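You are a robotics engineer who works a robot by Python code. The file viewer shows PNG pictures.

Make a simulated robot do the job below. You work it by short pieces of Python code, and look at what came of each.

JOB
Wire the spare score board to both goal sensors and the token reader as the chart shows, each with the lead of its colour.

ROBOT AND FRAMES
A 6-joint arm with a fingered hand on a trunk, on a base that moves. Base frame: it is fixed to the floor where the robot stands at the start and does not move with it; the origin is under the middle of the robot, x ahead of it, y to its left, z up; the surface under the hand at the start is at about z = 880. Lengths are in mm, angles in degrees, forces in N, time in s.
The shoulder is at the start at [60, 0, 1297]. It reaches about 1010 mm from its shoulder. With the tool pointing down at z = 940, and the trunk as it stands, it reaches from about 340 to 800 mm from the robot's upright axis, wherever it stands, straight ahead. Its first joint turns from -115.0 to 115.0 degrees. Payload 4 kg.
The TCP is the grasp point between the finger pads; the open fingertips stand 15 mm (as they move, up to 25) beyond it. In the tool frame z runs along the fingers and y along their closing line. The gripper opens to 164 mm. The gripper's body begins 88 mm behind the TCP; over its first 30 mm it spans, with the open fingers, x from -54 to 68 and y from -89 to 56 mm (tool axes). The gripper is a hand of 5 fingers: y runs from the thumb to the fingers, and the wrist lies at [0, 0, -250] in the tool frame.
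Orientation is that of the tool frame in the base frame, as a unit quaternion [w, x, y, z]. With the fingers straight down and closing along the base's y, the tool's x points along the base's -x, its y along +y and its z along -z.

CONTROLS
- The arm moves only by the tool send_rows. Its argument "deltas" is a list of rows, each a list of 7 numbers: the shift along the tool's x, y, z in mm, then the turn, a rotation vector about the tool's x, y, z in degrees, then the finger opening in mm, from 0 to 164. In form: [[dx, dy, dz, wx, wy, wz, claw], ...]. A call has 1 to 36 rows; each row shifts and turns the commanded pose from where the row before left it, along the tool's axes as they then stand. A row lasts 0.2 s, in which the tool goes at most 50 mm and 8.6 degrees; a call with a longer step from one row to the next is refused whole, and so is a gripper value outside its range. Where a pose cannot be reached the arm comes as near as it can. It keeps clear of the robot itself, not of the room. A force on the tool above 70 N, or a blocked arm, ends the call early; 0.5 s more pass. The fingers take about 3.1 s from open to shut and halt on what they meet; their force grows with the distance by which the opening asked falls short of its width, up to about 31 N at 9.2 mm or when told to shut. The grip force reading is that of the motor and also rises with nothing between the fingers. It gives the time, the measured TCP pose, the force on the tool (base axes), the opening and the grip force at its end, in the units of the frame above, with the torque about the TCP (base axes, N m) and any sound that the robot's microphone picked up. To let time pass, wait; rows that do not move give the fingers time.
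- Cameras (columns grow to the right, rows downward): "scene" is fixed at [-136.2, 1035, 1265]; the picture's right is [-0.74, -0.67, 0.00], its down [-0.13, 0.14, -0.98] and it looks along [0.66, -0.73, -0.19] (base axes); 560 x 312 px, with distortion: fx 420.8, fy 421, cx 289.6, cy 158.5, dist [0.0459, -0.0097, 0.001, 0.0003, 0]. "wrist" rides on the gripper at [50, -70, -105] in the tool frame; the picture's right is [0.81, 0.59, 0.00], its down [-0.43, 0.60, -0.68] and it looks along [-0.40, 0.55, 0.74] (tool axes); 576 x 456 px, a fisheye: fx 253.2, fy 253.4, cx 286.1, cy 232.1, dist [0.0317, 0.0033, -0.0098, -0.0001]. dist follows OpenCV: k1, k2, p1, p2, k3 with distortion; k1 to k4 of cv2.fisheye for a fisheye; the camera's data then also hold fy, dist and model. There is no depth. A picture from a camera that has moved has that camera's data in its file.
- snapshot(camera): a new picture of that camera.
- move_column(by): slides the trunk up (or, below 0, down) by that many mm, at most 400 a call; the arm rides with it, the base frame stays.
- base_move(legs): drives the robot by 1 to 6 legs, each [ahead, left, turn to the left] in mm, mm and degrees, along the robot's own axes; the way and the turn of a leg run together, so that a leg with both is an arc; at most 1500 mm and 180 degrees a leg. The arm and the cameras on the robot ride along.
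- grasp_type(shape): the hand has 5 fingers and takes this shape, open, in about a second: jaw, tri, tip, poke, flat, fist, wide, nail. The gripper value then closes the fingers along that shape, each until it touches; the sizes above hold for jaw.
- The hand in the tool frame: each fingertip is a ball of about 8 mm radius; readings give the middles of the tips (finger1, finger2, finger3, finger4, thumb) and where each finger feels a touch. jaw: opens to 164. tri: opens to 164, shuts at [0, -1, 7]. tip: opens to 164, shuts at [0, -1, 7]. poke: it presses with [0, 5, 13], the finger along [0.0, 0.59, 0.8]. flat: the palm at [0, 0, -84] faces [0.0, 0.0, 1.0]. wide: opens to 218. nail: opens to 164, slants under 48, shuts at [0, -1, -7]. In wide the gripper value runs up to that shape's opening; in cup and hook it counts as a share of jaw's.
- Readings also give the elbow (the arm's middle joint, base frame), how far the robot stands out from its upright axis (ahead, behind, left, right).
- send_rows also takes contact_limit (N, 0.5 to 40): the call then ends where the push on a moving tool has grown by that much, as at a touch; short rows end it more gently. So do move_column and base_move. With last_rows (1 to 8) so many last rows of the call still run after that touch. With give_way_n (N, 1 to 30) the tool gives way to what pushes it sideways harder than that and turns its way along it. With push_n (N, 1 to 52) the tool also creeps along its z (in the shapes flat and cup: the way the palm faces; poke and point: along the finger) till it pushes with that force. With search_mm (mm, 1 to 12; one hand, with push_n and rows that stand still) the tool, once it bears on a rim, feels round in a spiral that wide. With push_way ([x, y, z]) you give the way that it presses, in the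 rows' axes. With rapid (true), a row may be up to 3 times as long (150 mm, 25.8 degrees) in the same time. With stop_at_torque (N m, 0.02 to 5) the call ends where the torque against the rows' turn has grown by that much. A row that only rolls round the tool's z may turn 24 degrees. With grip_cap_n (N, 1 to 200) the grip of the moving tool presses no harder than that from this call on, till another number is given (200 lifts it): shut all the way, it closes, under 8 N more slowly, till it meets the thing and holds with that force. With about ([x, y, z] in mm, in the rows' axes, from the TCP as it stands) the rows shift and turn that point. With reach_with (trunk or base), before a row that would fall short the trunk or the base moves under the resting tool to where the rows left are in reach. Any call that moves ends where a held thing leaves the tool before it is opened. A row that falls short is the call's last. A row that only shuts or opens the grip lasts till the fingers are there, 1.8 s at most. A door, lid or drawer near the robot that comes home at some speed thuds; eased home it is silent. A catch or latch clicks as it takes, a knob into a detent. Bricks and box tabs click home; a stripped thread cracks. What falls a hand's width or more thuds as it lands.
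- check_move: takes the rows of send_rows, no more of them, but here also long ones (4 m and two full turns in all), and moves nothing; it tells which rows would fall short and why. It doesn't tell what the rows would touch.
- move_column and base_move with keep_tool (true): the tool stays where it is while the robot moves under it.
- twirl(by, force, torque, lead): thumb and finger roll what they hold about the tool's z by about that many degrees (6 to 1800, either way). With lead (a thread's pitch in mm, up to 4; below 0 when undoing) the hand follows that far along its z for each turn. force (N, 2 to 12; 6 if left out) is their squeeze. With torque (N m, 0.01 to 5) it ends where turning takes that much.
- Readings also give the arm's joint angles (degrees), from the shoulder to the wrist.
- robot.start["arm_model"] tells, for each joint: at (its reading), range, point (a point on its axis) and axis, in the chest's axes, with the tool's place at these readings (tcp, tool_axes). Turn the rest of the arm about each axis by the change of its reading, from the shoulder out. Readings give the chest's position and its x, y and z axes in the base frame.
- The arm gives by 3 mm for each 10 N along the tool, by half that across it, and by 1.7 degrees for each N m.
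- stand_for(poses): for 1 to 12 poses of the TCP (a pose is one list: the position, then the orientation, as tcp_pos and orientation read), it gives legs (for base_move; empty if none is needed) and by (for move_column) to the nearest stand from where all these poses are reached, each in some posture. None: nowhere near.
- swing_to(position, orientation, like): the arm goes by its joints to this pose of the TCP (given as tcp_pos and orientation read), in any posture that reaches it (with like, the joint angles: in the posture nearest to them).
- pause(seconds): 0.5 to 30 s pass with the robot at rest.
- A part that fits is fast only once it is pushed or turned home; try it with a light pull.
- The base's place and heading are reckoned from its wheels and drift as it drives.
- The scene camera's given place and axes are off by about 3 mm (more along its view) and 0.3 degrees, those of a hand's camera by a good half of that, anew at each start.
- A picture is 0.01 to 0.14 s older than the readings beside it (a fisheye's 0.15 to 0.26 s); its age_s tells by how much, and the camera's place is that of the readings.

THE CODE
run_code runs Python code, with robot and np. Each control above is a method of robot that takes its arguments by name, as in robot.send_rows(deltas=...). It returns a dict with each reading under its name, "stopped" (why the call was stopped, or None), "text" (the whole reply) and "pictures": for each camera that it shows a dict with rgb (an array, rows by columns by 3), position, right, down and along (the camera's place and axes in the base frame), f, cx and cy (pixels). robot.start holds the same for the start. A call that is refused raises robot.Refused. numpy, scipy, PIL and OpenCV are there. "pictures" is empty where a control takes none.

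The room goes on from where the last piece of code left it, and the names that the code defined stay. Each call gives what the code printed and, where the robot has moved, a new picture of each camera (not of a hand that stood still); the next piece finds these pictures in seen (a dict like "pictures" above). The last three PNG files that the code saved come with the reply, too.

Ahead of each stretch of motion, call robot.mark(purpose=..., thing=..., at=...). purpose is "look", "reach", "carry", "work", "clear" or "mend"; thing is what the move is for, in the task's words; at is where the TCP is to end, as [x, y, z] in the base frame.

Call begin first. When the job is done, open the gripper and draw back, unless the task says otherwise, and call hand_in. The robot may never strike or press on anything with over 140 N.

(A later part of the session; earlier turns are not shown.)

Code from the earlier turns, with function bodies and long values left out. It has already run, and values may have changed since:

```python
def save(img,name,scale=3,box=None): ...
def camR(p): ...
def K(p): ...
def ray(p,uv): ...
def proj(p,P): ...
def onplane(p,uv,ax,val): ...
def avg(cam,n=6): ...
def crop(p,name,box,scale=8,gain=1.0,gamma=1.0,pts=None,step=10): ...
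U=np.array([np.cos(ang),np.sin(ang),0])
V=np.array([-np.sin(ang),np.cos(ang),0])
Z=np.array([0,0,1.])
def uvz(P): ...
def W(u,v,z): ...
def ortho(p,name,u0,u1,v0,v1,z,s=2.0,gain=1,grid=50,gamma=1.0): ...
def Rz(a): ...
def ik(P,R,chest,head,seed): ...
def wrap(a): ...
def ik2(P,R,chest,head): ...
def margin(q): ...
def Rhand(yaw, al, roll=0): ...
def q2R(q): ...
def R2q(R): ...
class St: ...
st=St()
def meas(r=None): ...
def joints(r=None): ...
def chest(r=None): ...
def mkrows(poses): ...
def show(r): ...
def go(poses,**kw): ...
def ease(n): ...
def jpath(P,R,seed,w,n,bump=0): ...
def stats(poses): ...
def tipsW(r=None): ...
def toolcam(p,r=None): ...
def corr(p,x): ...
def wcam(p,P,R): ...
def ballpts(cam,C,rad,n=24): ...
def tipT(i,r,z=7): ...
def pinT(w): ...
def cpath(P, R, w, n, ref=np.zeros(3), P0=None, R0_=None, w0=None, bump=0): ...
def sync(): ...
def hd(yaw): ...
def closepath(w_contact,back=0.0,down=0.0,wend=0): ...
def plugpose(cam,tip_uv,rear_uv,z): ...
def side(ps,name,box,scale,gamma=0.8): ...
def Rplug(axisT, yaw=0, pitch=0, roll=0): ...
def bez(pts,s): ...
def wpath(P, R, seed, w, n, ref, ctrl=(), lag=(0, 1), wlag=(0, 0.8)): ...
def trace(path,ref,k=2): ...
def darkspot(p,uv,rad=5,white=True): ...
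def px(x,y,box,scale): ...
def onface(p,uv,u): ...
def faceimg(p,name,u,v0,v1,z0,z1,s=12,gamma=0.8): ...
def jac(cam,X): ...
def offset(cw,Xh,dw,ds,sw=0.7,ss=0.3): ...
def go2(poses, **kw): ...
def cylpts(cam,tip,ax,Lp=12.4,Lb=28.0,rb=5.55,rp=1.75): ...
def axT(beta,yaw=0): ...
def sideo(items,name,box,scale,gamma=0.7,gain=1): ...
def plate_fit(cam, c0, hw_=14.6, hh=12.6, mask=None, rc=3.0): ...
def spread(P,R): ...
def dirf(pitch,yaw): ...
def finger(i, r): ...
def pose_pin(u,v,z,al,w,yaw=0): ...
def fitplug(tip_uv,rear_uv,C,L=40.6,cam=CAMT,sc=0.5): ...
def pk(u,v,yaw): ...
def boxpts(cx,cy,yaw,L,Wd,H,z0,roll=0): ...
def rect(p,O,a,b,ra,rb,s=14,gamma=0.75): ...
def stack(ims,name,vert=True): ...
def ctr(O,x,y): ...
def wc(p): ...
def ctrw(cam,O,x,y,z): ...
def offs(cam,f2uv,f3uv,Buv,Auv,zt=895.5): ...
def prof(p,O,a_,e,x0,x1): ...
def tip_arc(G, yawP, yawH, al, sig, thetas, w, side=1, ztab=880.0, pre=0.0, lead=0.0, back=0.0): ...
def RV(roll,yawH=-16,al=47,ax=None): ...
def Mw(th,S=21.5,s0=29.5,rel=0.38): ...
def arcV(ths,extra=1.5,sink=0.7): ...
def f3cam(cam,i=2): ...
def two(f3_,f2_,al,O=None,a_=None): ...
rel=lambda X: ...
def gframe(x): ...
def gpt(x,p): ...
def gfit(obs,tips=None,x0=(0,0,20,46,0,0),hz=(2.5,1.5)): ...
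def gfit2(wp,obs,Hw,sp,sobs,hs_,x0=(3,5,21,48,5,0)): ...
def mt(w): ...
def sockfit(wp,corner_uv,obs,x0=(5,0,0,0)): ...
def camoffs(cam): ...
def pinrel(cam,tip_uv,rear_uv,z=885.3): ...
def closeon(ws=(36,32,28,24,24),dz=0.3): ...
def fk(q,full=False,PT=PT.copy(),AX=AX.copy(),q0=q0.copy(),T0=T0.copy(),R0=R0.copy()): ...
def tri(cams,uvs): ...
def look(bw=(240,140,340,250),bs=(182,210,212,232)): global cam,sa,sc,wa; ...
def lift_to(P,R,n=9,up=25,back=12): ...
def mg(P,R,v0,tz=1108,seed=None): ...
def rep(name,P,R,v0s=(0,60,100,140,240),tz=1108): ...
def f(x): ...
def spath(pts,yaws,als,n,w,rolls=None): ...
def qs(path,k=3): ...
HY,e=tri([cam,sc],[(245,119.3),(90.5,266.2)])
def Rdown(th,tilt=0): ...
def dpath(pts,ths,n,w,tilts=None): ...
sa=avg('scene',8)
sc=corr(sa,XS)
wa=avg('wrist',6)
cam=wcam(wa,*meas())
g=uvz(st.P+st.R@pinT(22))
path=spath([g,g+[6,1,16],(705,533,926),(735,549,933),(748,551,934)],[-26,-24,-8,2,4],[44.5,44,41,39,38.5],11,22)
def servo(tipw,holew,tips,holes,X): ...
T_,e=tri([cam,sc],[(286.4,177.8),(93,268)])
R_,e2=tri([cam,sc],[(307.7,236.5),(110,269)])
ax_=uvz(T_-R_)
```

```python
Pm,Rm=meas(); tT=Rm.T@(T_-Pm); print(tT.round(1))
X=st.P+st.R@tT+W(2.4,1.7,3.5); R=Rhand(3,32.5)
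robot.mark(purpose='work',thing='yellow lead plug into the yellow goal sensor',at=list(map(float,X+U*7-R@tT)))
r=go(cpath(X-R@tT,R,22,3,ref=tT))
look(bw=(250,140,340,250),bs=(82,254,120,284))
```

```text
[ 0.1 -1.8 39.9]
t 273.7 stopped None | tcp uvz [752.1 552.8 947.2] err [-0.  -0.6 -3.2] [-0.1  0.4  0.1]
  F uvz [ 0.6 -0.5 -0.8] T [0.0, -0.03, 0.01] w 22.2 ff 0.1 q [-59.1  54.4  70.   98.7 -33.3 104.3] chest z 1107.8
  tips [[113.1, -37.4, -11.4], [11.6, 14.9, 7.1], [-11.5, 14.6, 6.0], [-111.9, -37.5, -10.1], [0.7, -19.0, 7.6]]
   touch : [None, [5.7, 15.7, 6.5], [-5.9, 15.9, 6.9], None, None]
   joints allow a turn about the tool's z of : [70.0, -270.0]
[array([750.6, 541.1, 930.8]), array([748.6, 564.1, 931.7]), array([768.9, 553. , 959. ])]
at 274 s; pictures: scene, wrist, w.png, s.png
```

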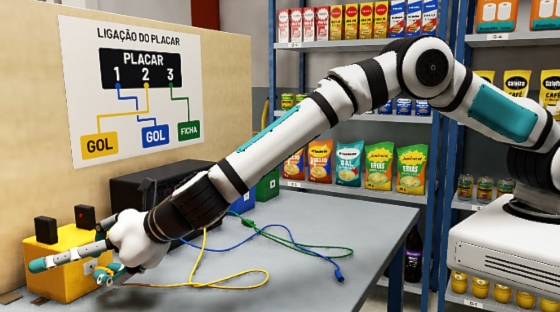

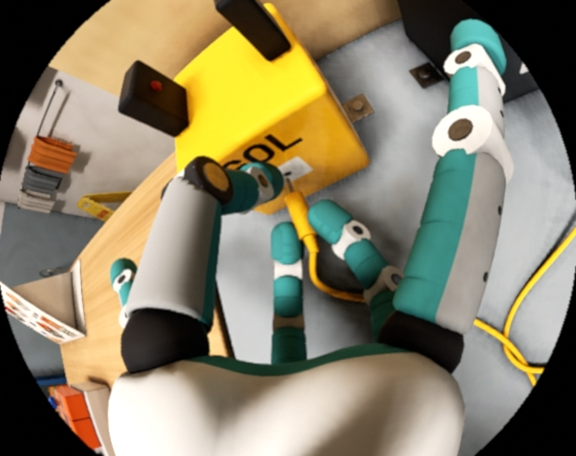

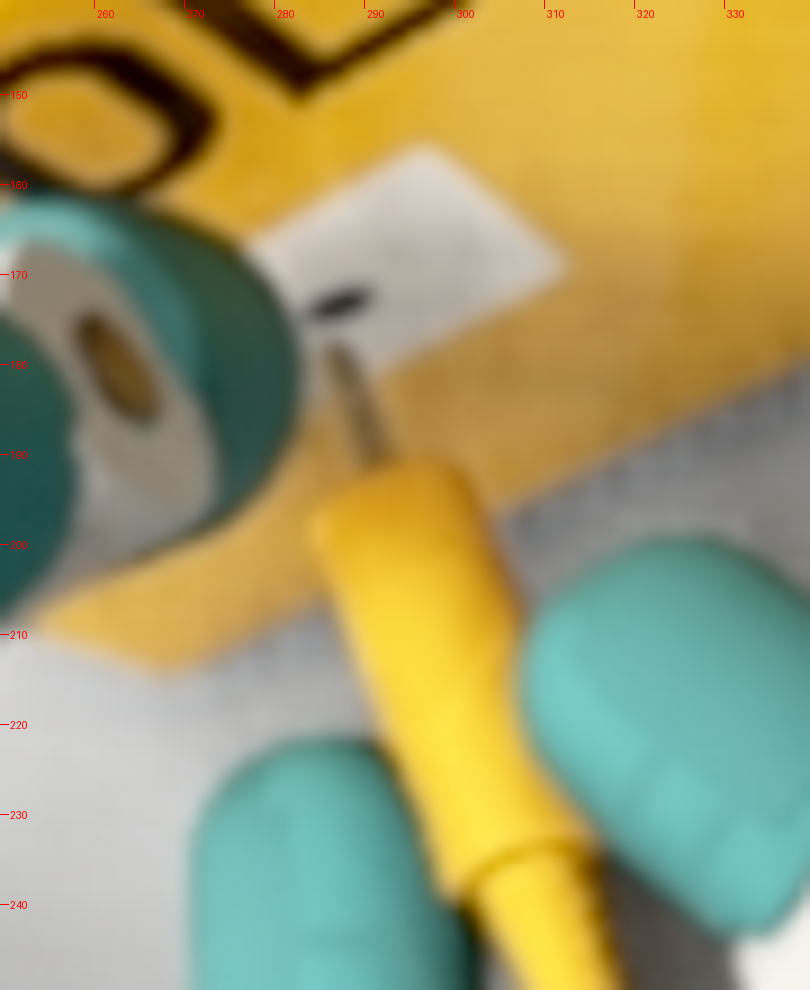

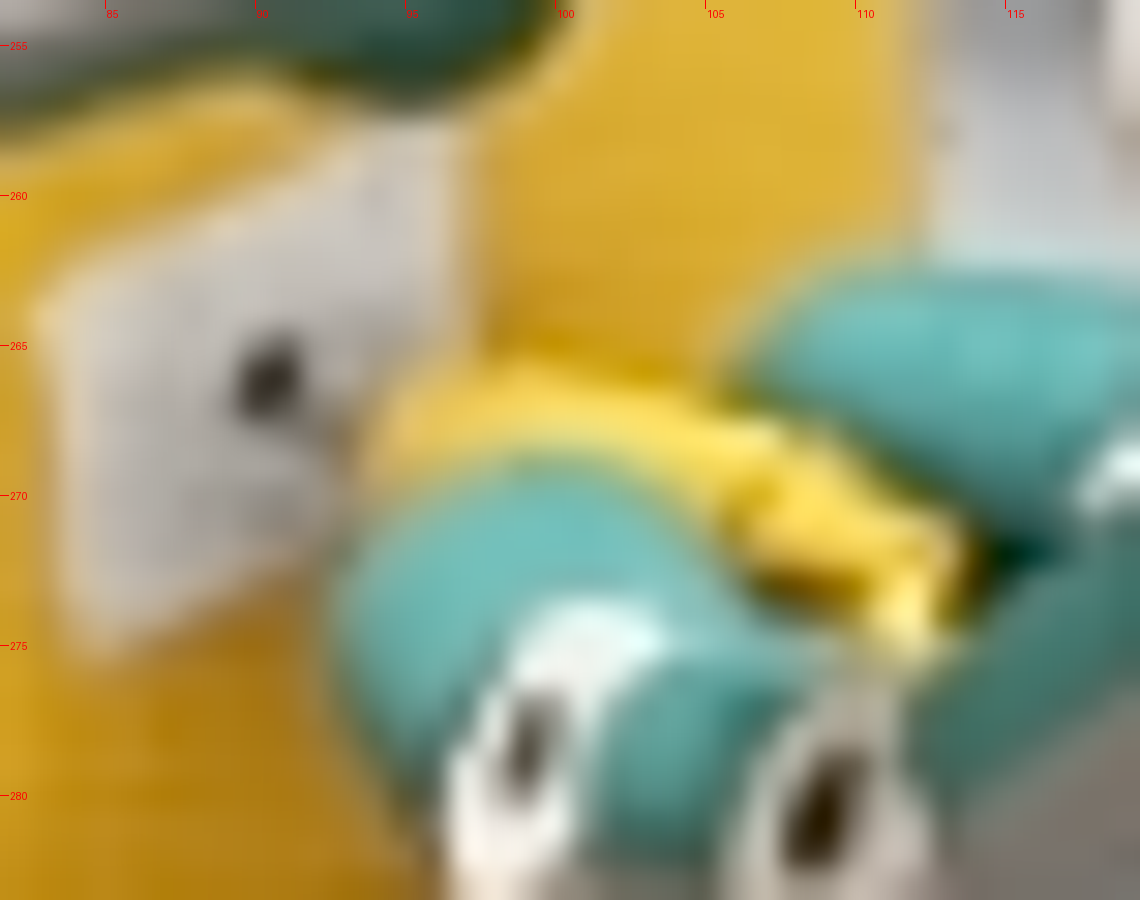

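```python
d=servo((286.5,177.8),(287.3,173.4),(91,267.6),(90.5,266.2),HY)
T_,e=tri([cam,sc],[(286.5,177.8),(91,267.6)]); R_,e2=tri([cam,sc],[(307.7,236.3),(107.5,271)]); ax_=uvz(T_-R_); print(uvz(T_).round(1),e,uvz(R_).round(1),e2,'yaw',np.degrees(np.arctan2(ax_[1],ax_[0])).round(1),'pitch',np.degrees(np.arctan2(ax_[2],ax_[0])).round(1))
crop(sa,'s.png',(85,260,99,274),scale=60,gamma=1.3,step=2)
```

```text
delta [ 2.3 -1.8  0.8] res [-0.17 -0.11  0.43  0.32]
[[-0.42 -1.25 -0.75]
 [-1.23  0.71 -0.51]
 [-0.39 -0.49 -0.04]
 [-0.11  0.22 -0.52]]
[786.2 554.2 925.8] [array([1. , 0.6]), array([-0.4, -0.2])] [744.5 553.3 927.2] [array([-0.7, -0.4]), array([0.3, 0.1])] yaw 1.3 pitch -1.9
at 274 s; pictures: s.png
```

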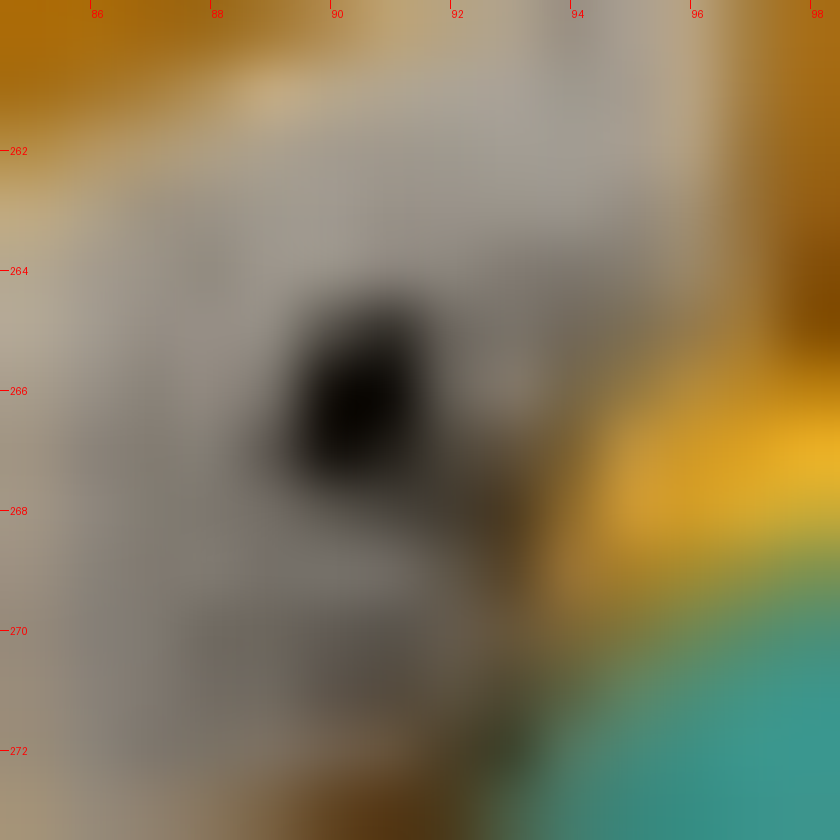

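```python
r=go([(st.P+W(0.6,-1.5,0.6),st.R,22),(st.P+W(1.5,-2.4,1.0),st.R,22)])
look(bw=(260,150,330,220),bs=(84,258,104,278))
```

```text
t 274.9 stopped None | tcp uvz [754.5 550.6 947.9] err [ 0.9 -0.5 -3.5] [-0.3  0.3  0.1]
  F uvz [-0.3  0.5 -0.3] T [0.0, 0.03, -0.01] w 21.4 ff 0.1 q [-58.9  54.3  70.1  98.7 -33.1 104.1] chest z 1107.8
  tips [[113.1, -37.4, -11.4], [11.8, 16.2, 7.3], [-12.3, 15.4, 7.0], [-111.9, -37.5, -10.1], [0.7, -19.0, 7.6]]
   touch : [None, [5.1, 15.6, 7.5], [-5.8, 15.7, 7.3], None, None]
   joints allow a turn about the tool's z of : [70.0, -270.0]
[array([752.5, 538.6, 930.4]), array([751.4, 562.7, 931.1]), array([771.2, 550.8, 959.7])]
at 275 s; pictures: scene, wrist, w.png, s.png
```

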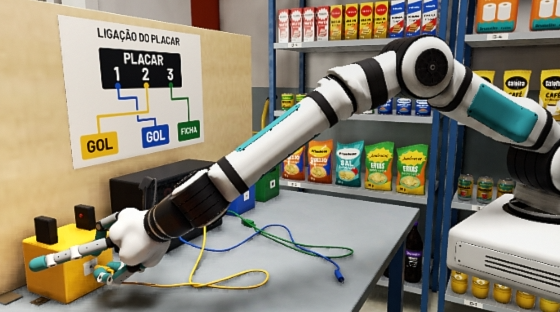

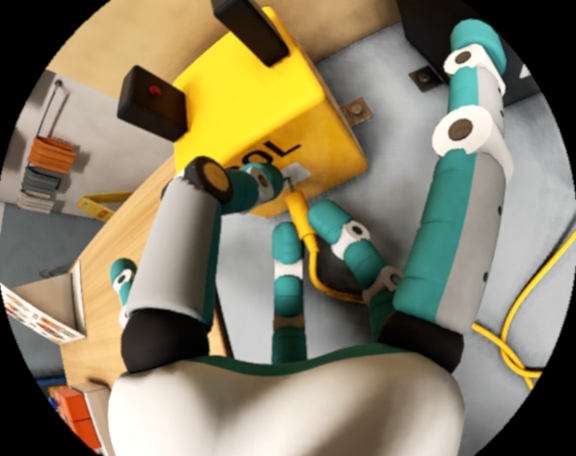

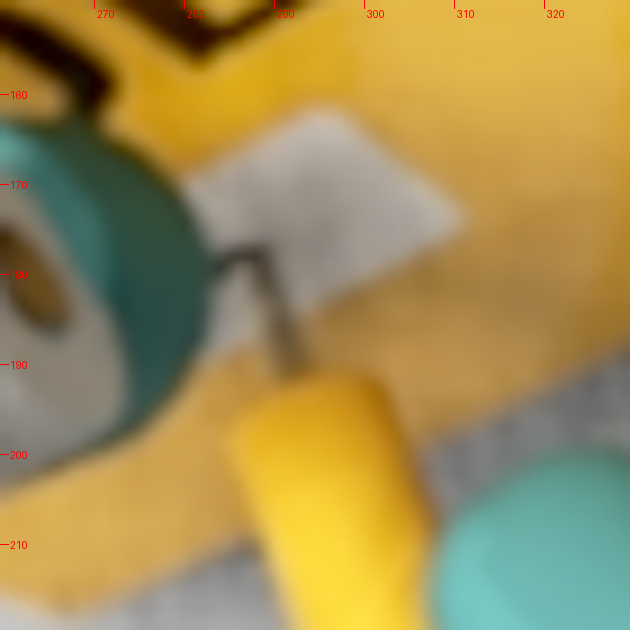

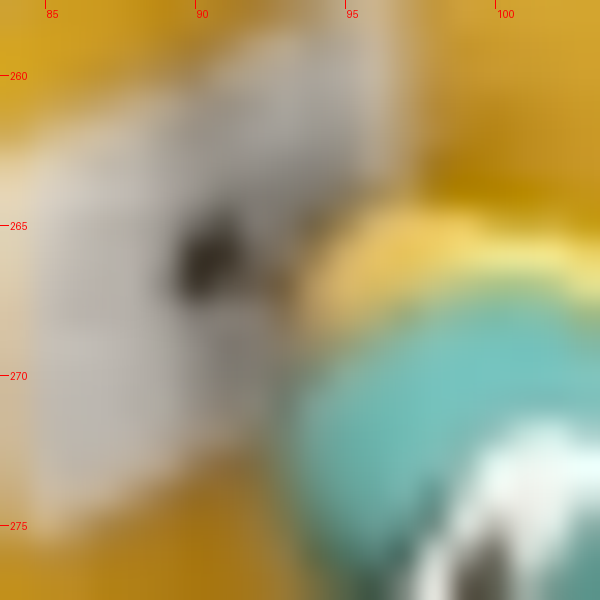

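```python
r=go2([(st.P+W(du,0.3,0.1),st.R,22) for du in (2,4,5.5,7)],contact_limit=3)
look(bw=(250,150,340,250),bs=(84,258,114,282))
```

```text
t 276.4 stopped stopped in row 4: the force on the tool changed by as much as was asked; the commanded pose now lies on the row's line, as far along as the tool got | tcp uvz [759.7 551.2 948.1] err [-1.  -0.1 -3.4] [-0.1  0.4  0.1]
  F uvz [-0.5  0.5 -0.7] T [-0.01, -0.01, 0.03] w 22.6 ff 0.0 q [-58.6  55.   68.8  99.6 -33.  102.9] chest z 1107.8
  tips [[113.1, -37.4, -11.4], [12.1, 16.6, 5.9], [-11.1, 16.2, 5.7], [-111.9, -37.5, -10.1], [0.7, -19.0, 7.6]]
   touch : [None, [5.5, 16.1, 6.7], [-5.9, 16.5, 6.9], None, None]
   joints allow a turn about the tool's z of : [70.0, -270.0]
   stopped in row 4 : the force on the tool changed by as much as was asked; the commanded pose now lies on the row's line, as far along as the tool got
[array([756.3, 538.9, 931. ]), array([755.1, 562. , 931.4]), array([776.4, 551.4, 959.9])]
at 276 s; pictures: scene, wrist, w.png, s.png
```

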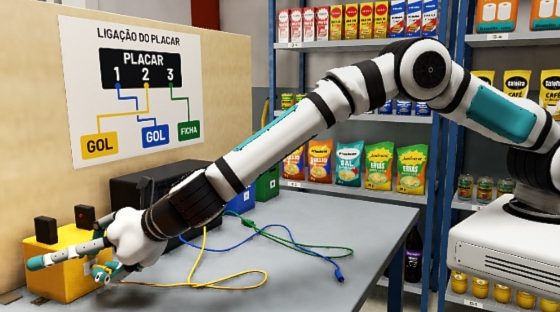

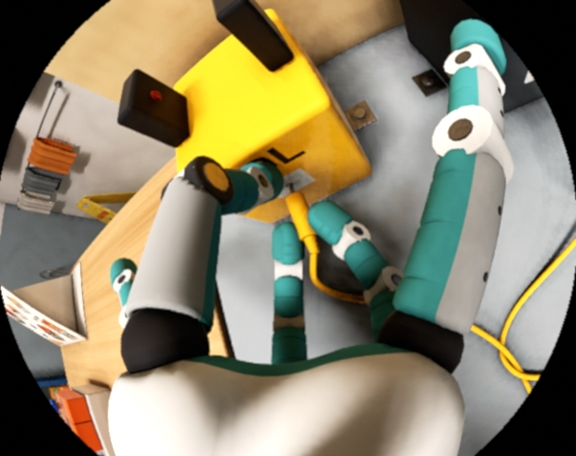

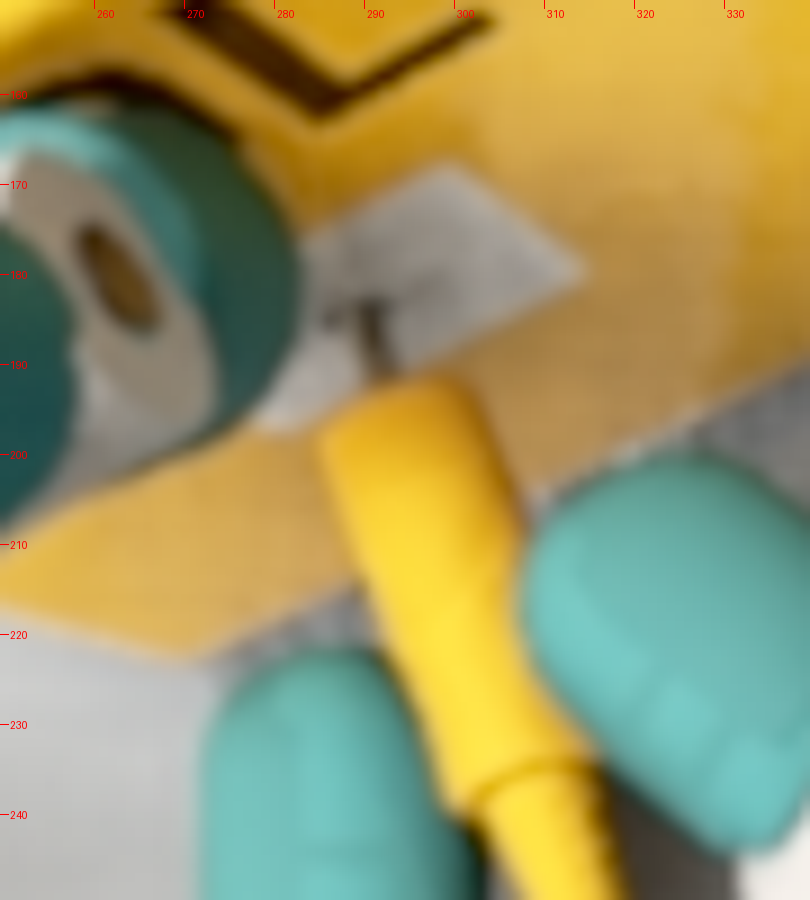

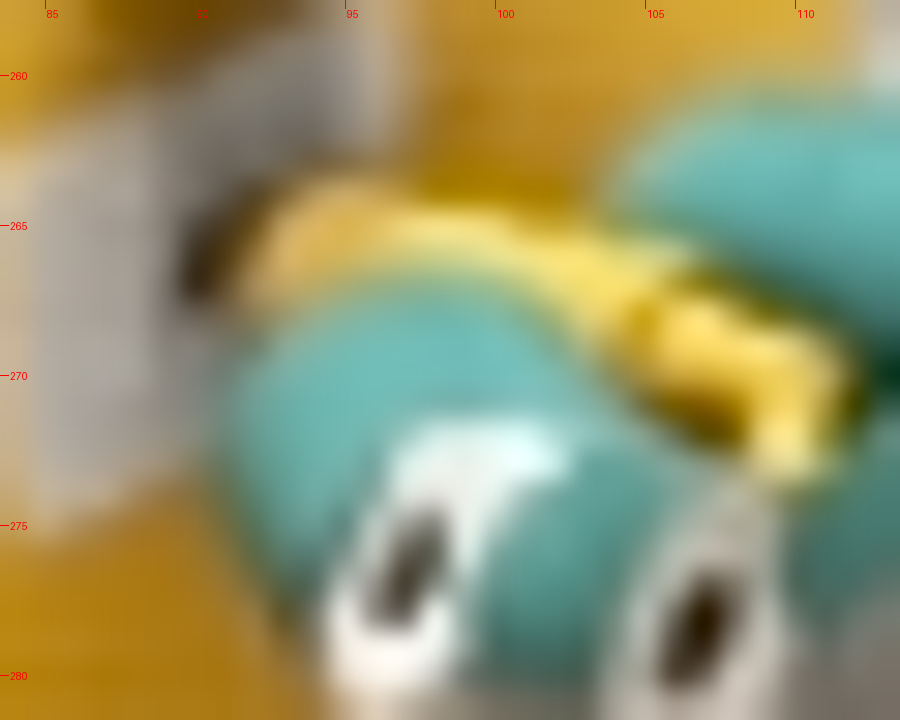

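```python
pv=uvz(st.P+st.R@pinT(22)); print(pv)
robot.mark(purpose='reach',thing='yellow lead plug, firm grip',at=list(map(float,W(755,551,927))))
path=[pose_pin(pv[0]+du,pv[1],pv[2]+dz,al,w_,yw) for du,dz,al,w_,yw in [(1.0,-0.3,30,22,2.5),(1.8,-0.8,27.5,27,2),(1.8,-1.3,25,32,1.5),(1.5,-1.8,23.5,37,1),(1.0,-2.3,23,40,1)]]
stats(path); r=go(path,grip_cap_n=200)
look(bw=(250,150,350,270),bs=(82,254,120,286))
```

```text
[756.48850388 551.20645504 934.75410273]
n 5 max step 1.7 2.5
t 277.9 stopped None | tcp uvz [758.6 551.8 953. ] err [-1.3  0.5 -3. ] [-0.1  0.3 -0.1]
  F uvz [-0.4 -0.1  0.2] T [0.02, 0.0, 0.03] w 42.7 ff 0.0 q [-60.3  56.6  70.8  81.8 -39.8 121.4] chest z 1107.8
  tips [[113.1, -37.4, -11.4], [13.2, 23.7, 4.8], [-13.8, 24.3, 5.4], [-111.9, -37.5, -10.1], [-0.3, -28.4, 7.2]]
   joints allow a turn about the tool's z of : [50.0, -290.0]
[array([753.9, 538.5, 929.3]), array([753.7, 565.5, 928.6]), array([776.5, 552.4, 976.2])]
at 278 s; pictures: scene, wrist, w.png, s.png
```

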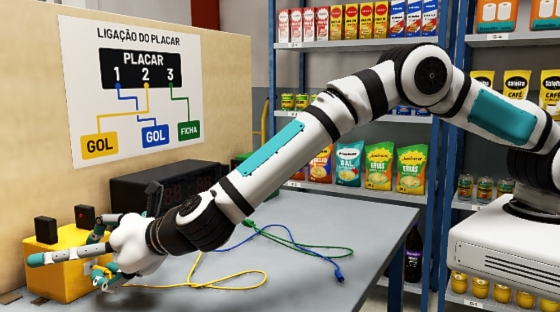

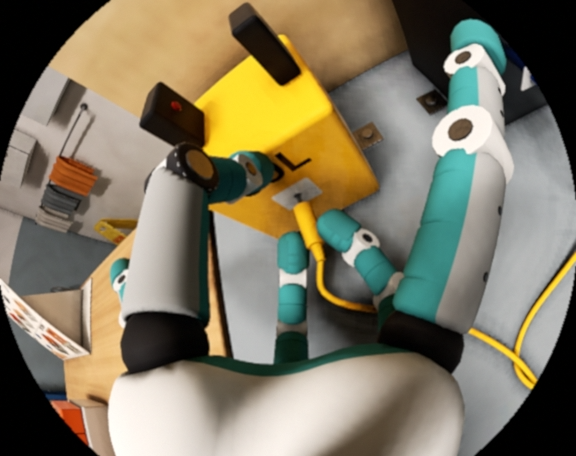

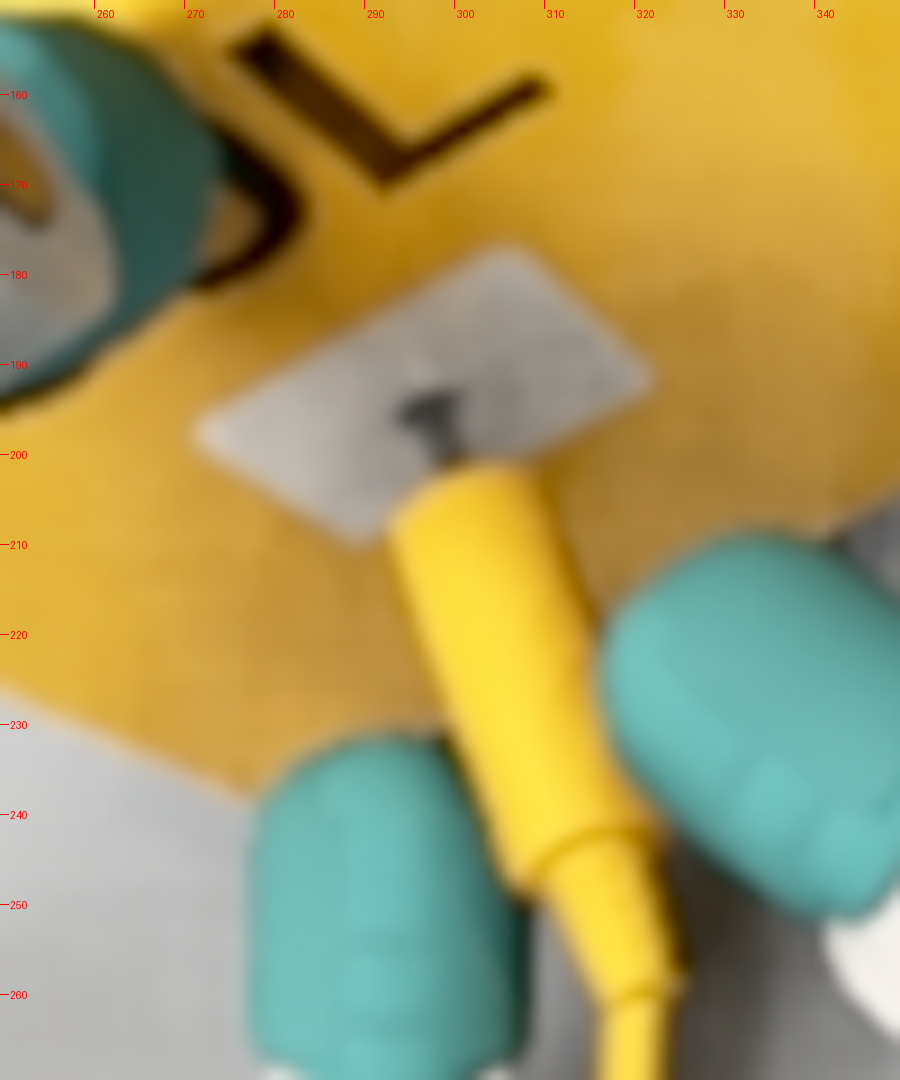

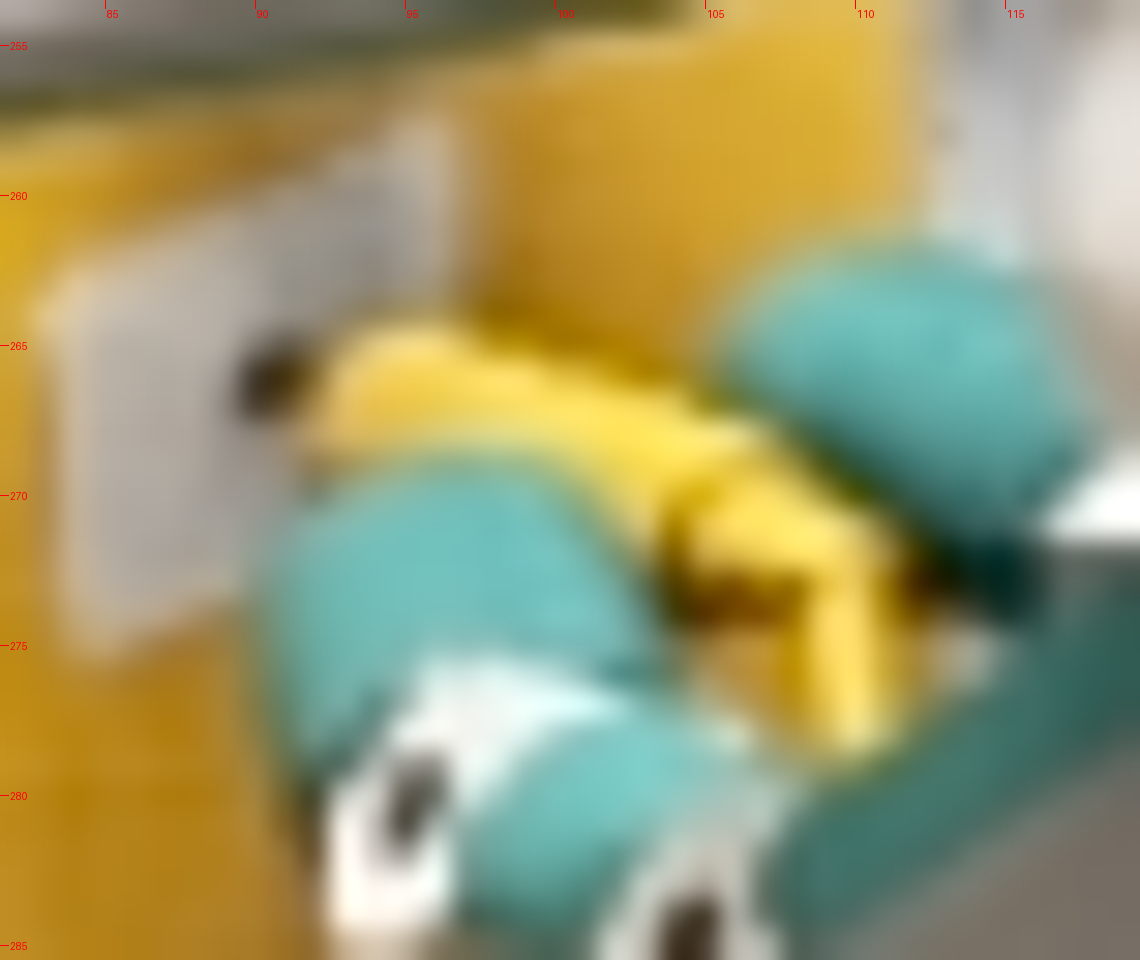

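```python
H,e=tri([cam,sc],[(297,195),(90.5,266.2)]); print('hole',uvz(H).round(1),e)
Rr,e=tri([cam,sc],[(314.8,245),(106,271.3)]); print('rear',uvz(Rr).round(1),e)
pts=[(320,270),(320,282),(325,294),(340,303),(360,308),(375,310),(475,332),(505,350)]
ep=[]
for p in pts:
    for z in (882,890,900,910):
        X=onplane(cam,[p],2,z)[0]; ep.append(proj(sc,X)[0])
    print(p,[ (uvz(onplane(cam,[p],2,z)[0]).round(0)[:2].tolist(), proj(sc,onplane(cam,[p],2,z)[0])[0].round(0).tolist()) for z in (882,895,910)])
crop(sa,'s.png',(90,255,200,305),scale=11,gamma=0.7,pts=ep)
```

```text
hole [787.7 553.1 927.3] [array([-0.1, -0. ]), array([0., 0.])]
rear [750.  552.3 925.1] [array([-0.2, -0.1]), array([0.1, 0. ])]
(320, 270) [([748.0, 571.0], [100.0, 299.0]), ([744.0, 565.0], [104.0, 291.0]), ([739.0, 559.0], [108.0, 282.0])]
(320, 282) [([739.0, 573.0], [102.0, 301.0]), ([735.0, 568.0], [106.0, 293.0]), ([731.0, 562.0], [110.0, 284.0])]
(325, 294) [([729.0, 572.0], [107.0, 302.0]), ([726.0, 567.0], [110.0, 294.0]), ([723.0, 561.0], [114.0, 285.0])]
(340, 303) [([718.0, 563.0], [116.0, 301.0]), ([716.0, 558.0], [119.0, 293.0]), ([714.0, 553.0], [121.0, 284.0])]
(360, 308) [([710.0, 549.0], [126.0, 298.0]), ([708.0, 546.0], [128.0, 291.0]), ([707.0, 542.0], [130.0, 282.0])]
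(375, 310) [([705.0, 539.0], [132.0, 296.0]), ([704.0, 537.0], [134.0, 289.0]), ([703.0, 533.0], [135.0, 280.0])]
(475, 332) [([667.0, 481.0], [172.0, 286.0]), ([669.0, 482.0], [171.0, 280.0]), ([671.0, 484.0], [169.0, 272.0])]
(505, 350) [([648.0, 466.0], [186.0, 285.0]), ([651.0, 468.0], [183.0, 279.0]), ([655.0, 471.0], [181.0, 271.0])]
at 278 s; pictures: s.png
```

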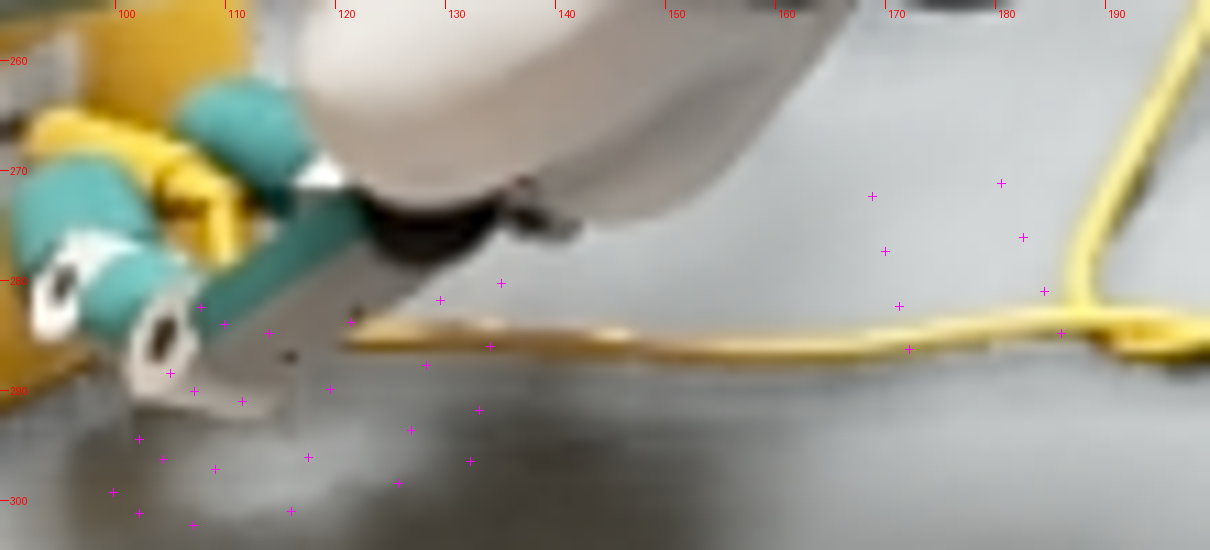

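```python
path=[pose_pin(756.3,551.8,z,al,w_,0.5) for z,al,w_ in [(930,22.5,46),(925,22,46),(920,21.5,44),(917.5,21,35),(917,20.5,27),(917,20,20)]]
stats(path); r=go(path,grip_cap_n=200)
look(bw=(240,150,340,270),bs=(82,254,130,296))
```

```text
n 6 max step 6.1 0.7
t 279.6 stopped None | tcp uvz [755.4 549.8 929.9] err [ 0.7 -2.  -3.2] [-0.4  0.3 -0.1]
  F uvz [-0.6 -0.7 -0.4] T [0.01, -0.02, 0.0] w 22.8 ff 2.2 q [-60.9  59.4  71.5  75.3 -43.2 128.7] chest z 1107.8
  tips [[111.9, -36.9, -10.7], [11.1, 15.0, 6.5], [-11.2, 15.3, 6.0], [-112.8, -37.3, -10.8], [0.0, -17.0, 5.7]]
   joints allow a turn about the tool's z of : [40.0, -300.0]
[array([756.3, 538.6, 913.6]), array([755.6, 560.9, 913.4]), array([766.6, 549.9, 943.8])]
at 280 s; pictures: scene, wrist, w.png, s.png
```

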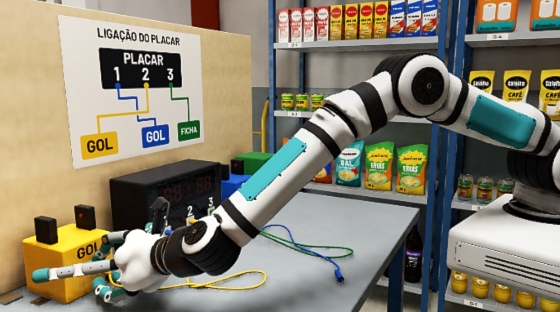

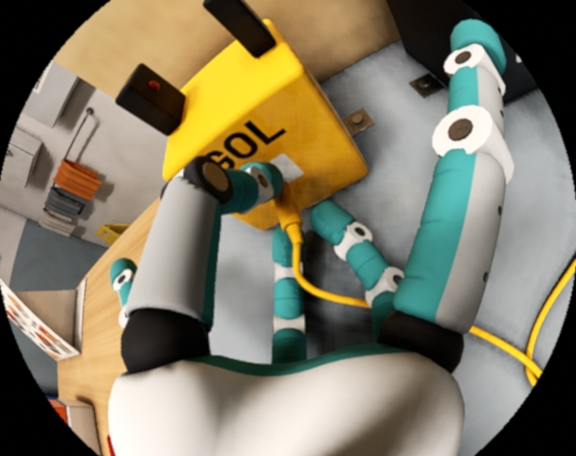

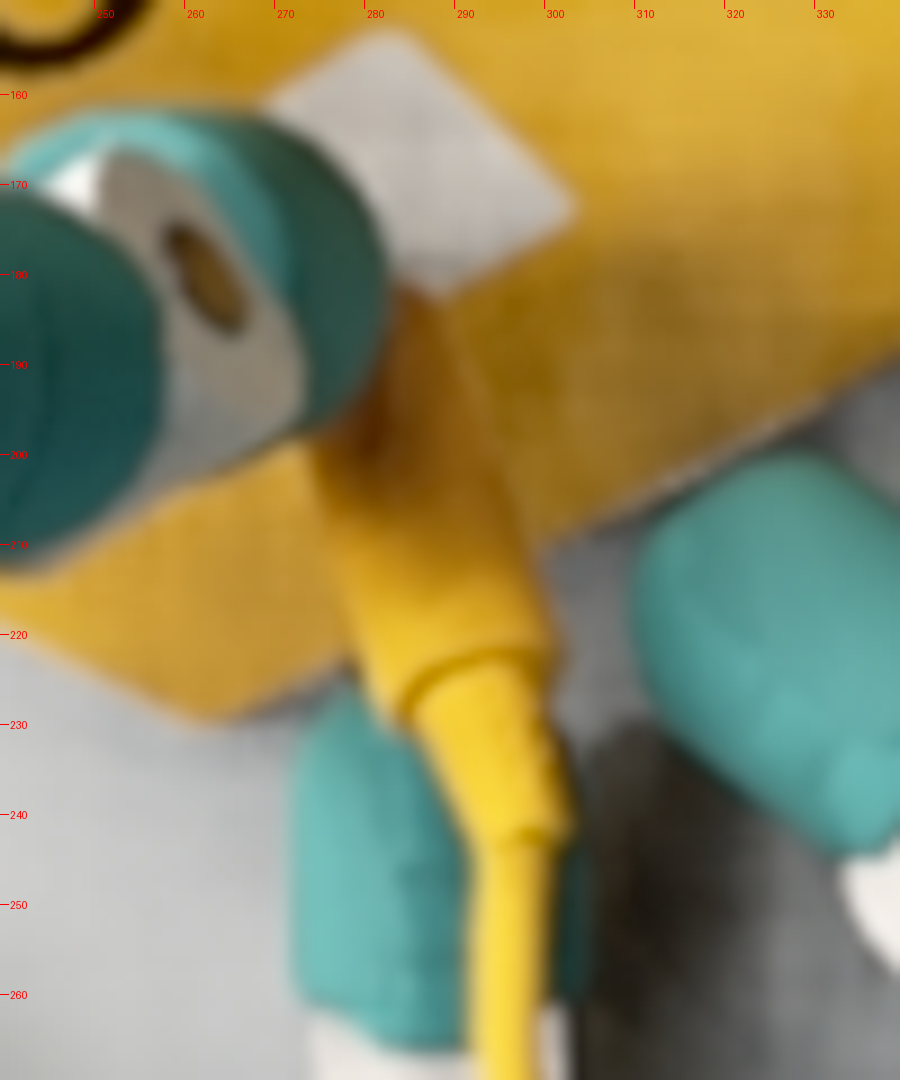

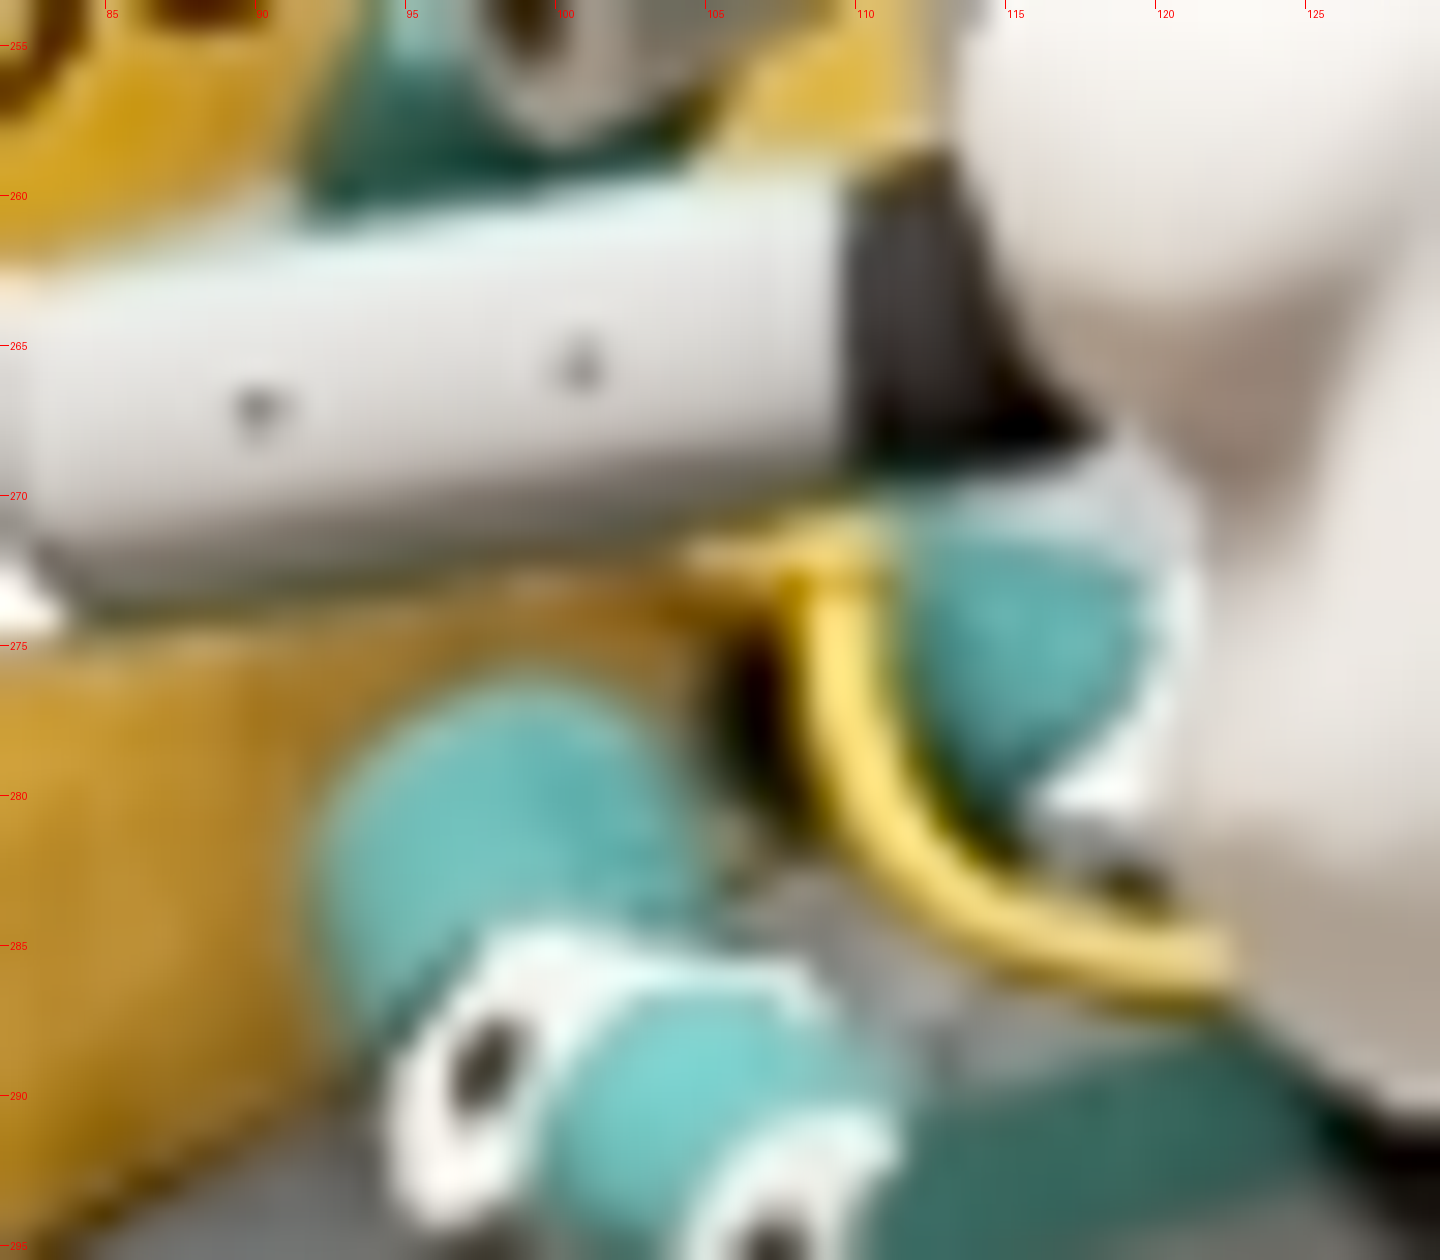

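```python
X=onface(cam,[(292,225.7)],750)[0]; print(uvz(X).round(1))
P=st.P+W(-0.2,2.2,-3.0)
r=go([(st.P+(P-st.P)*0.6,st.R,17),(P,st.R,13),(P,st.R,0)],grip_cap_n=200)
look(bw=(240,150,340,270),bs=(82,254,130,296))
```

```text
[750.  548.8 929.3]
t 280.7 stopped None | tcp uvz [753.2 552.9 927. ] err [-1.3 -1.1 -3.1] [-0.3  0.2 -0.2]
  F uvz [ 2.  -0.6  3.4] T [0.02, -0.08, -0.04] w 16.9 ff 14.2 q [-61.1  59.8  71.2  75.2 -43.5 129. ] chest z 1107.9
  tips [[107.1, -33.7, -6.2], [8.2, 10.2, 4.7], [-8.3, 11.3, 3.6], [-106.3, -34.4, -4.0], [0.3, -12.2, 4.7]]
   touch : [None, [3.3, 7.3, 3.6], [-3.5, 7.6, 2.1], None, [-0.5, -7.2, 7.3]]
   joints allow a turn about the tool's z of : [40.0, -300.0]
[array([754.1, 544.7, 915.8]), array([752.6, 561.2, 915.1]), array([761.8, 552.7, 936.8])]
at 281 s; pictures: scene, wrist, w.png, s.png
```

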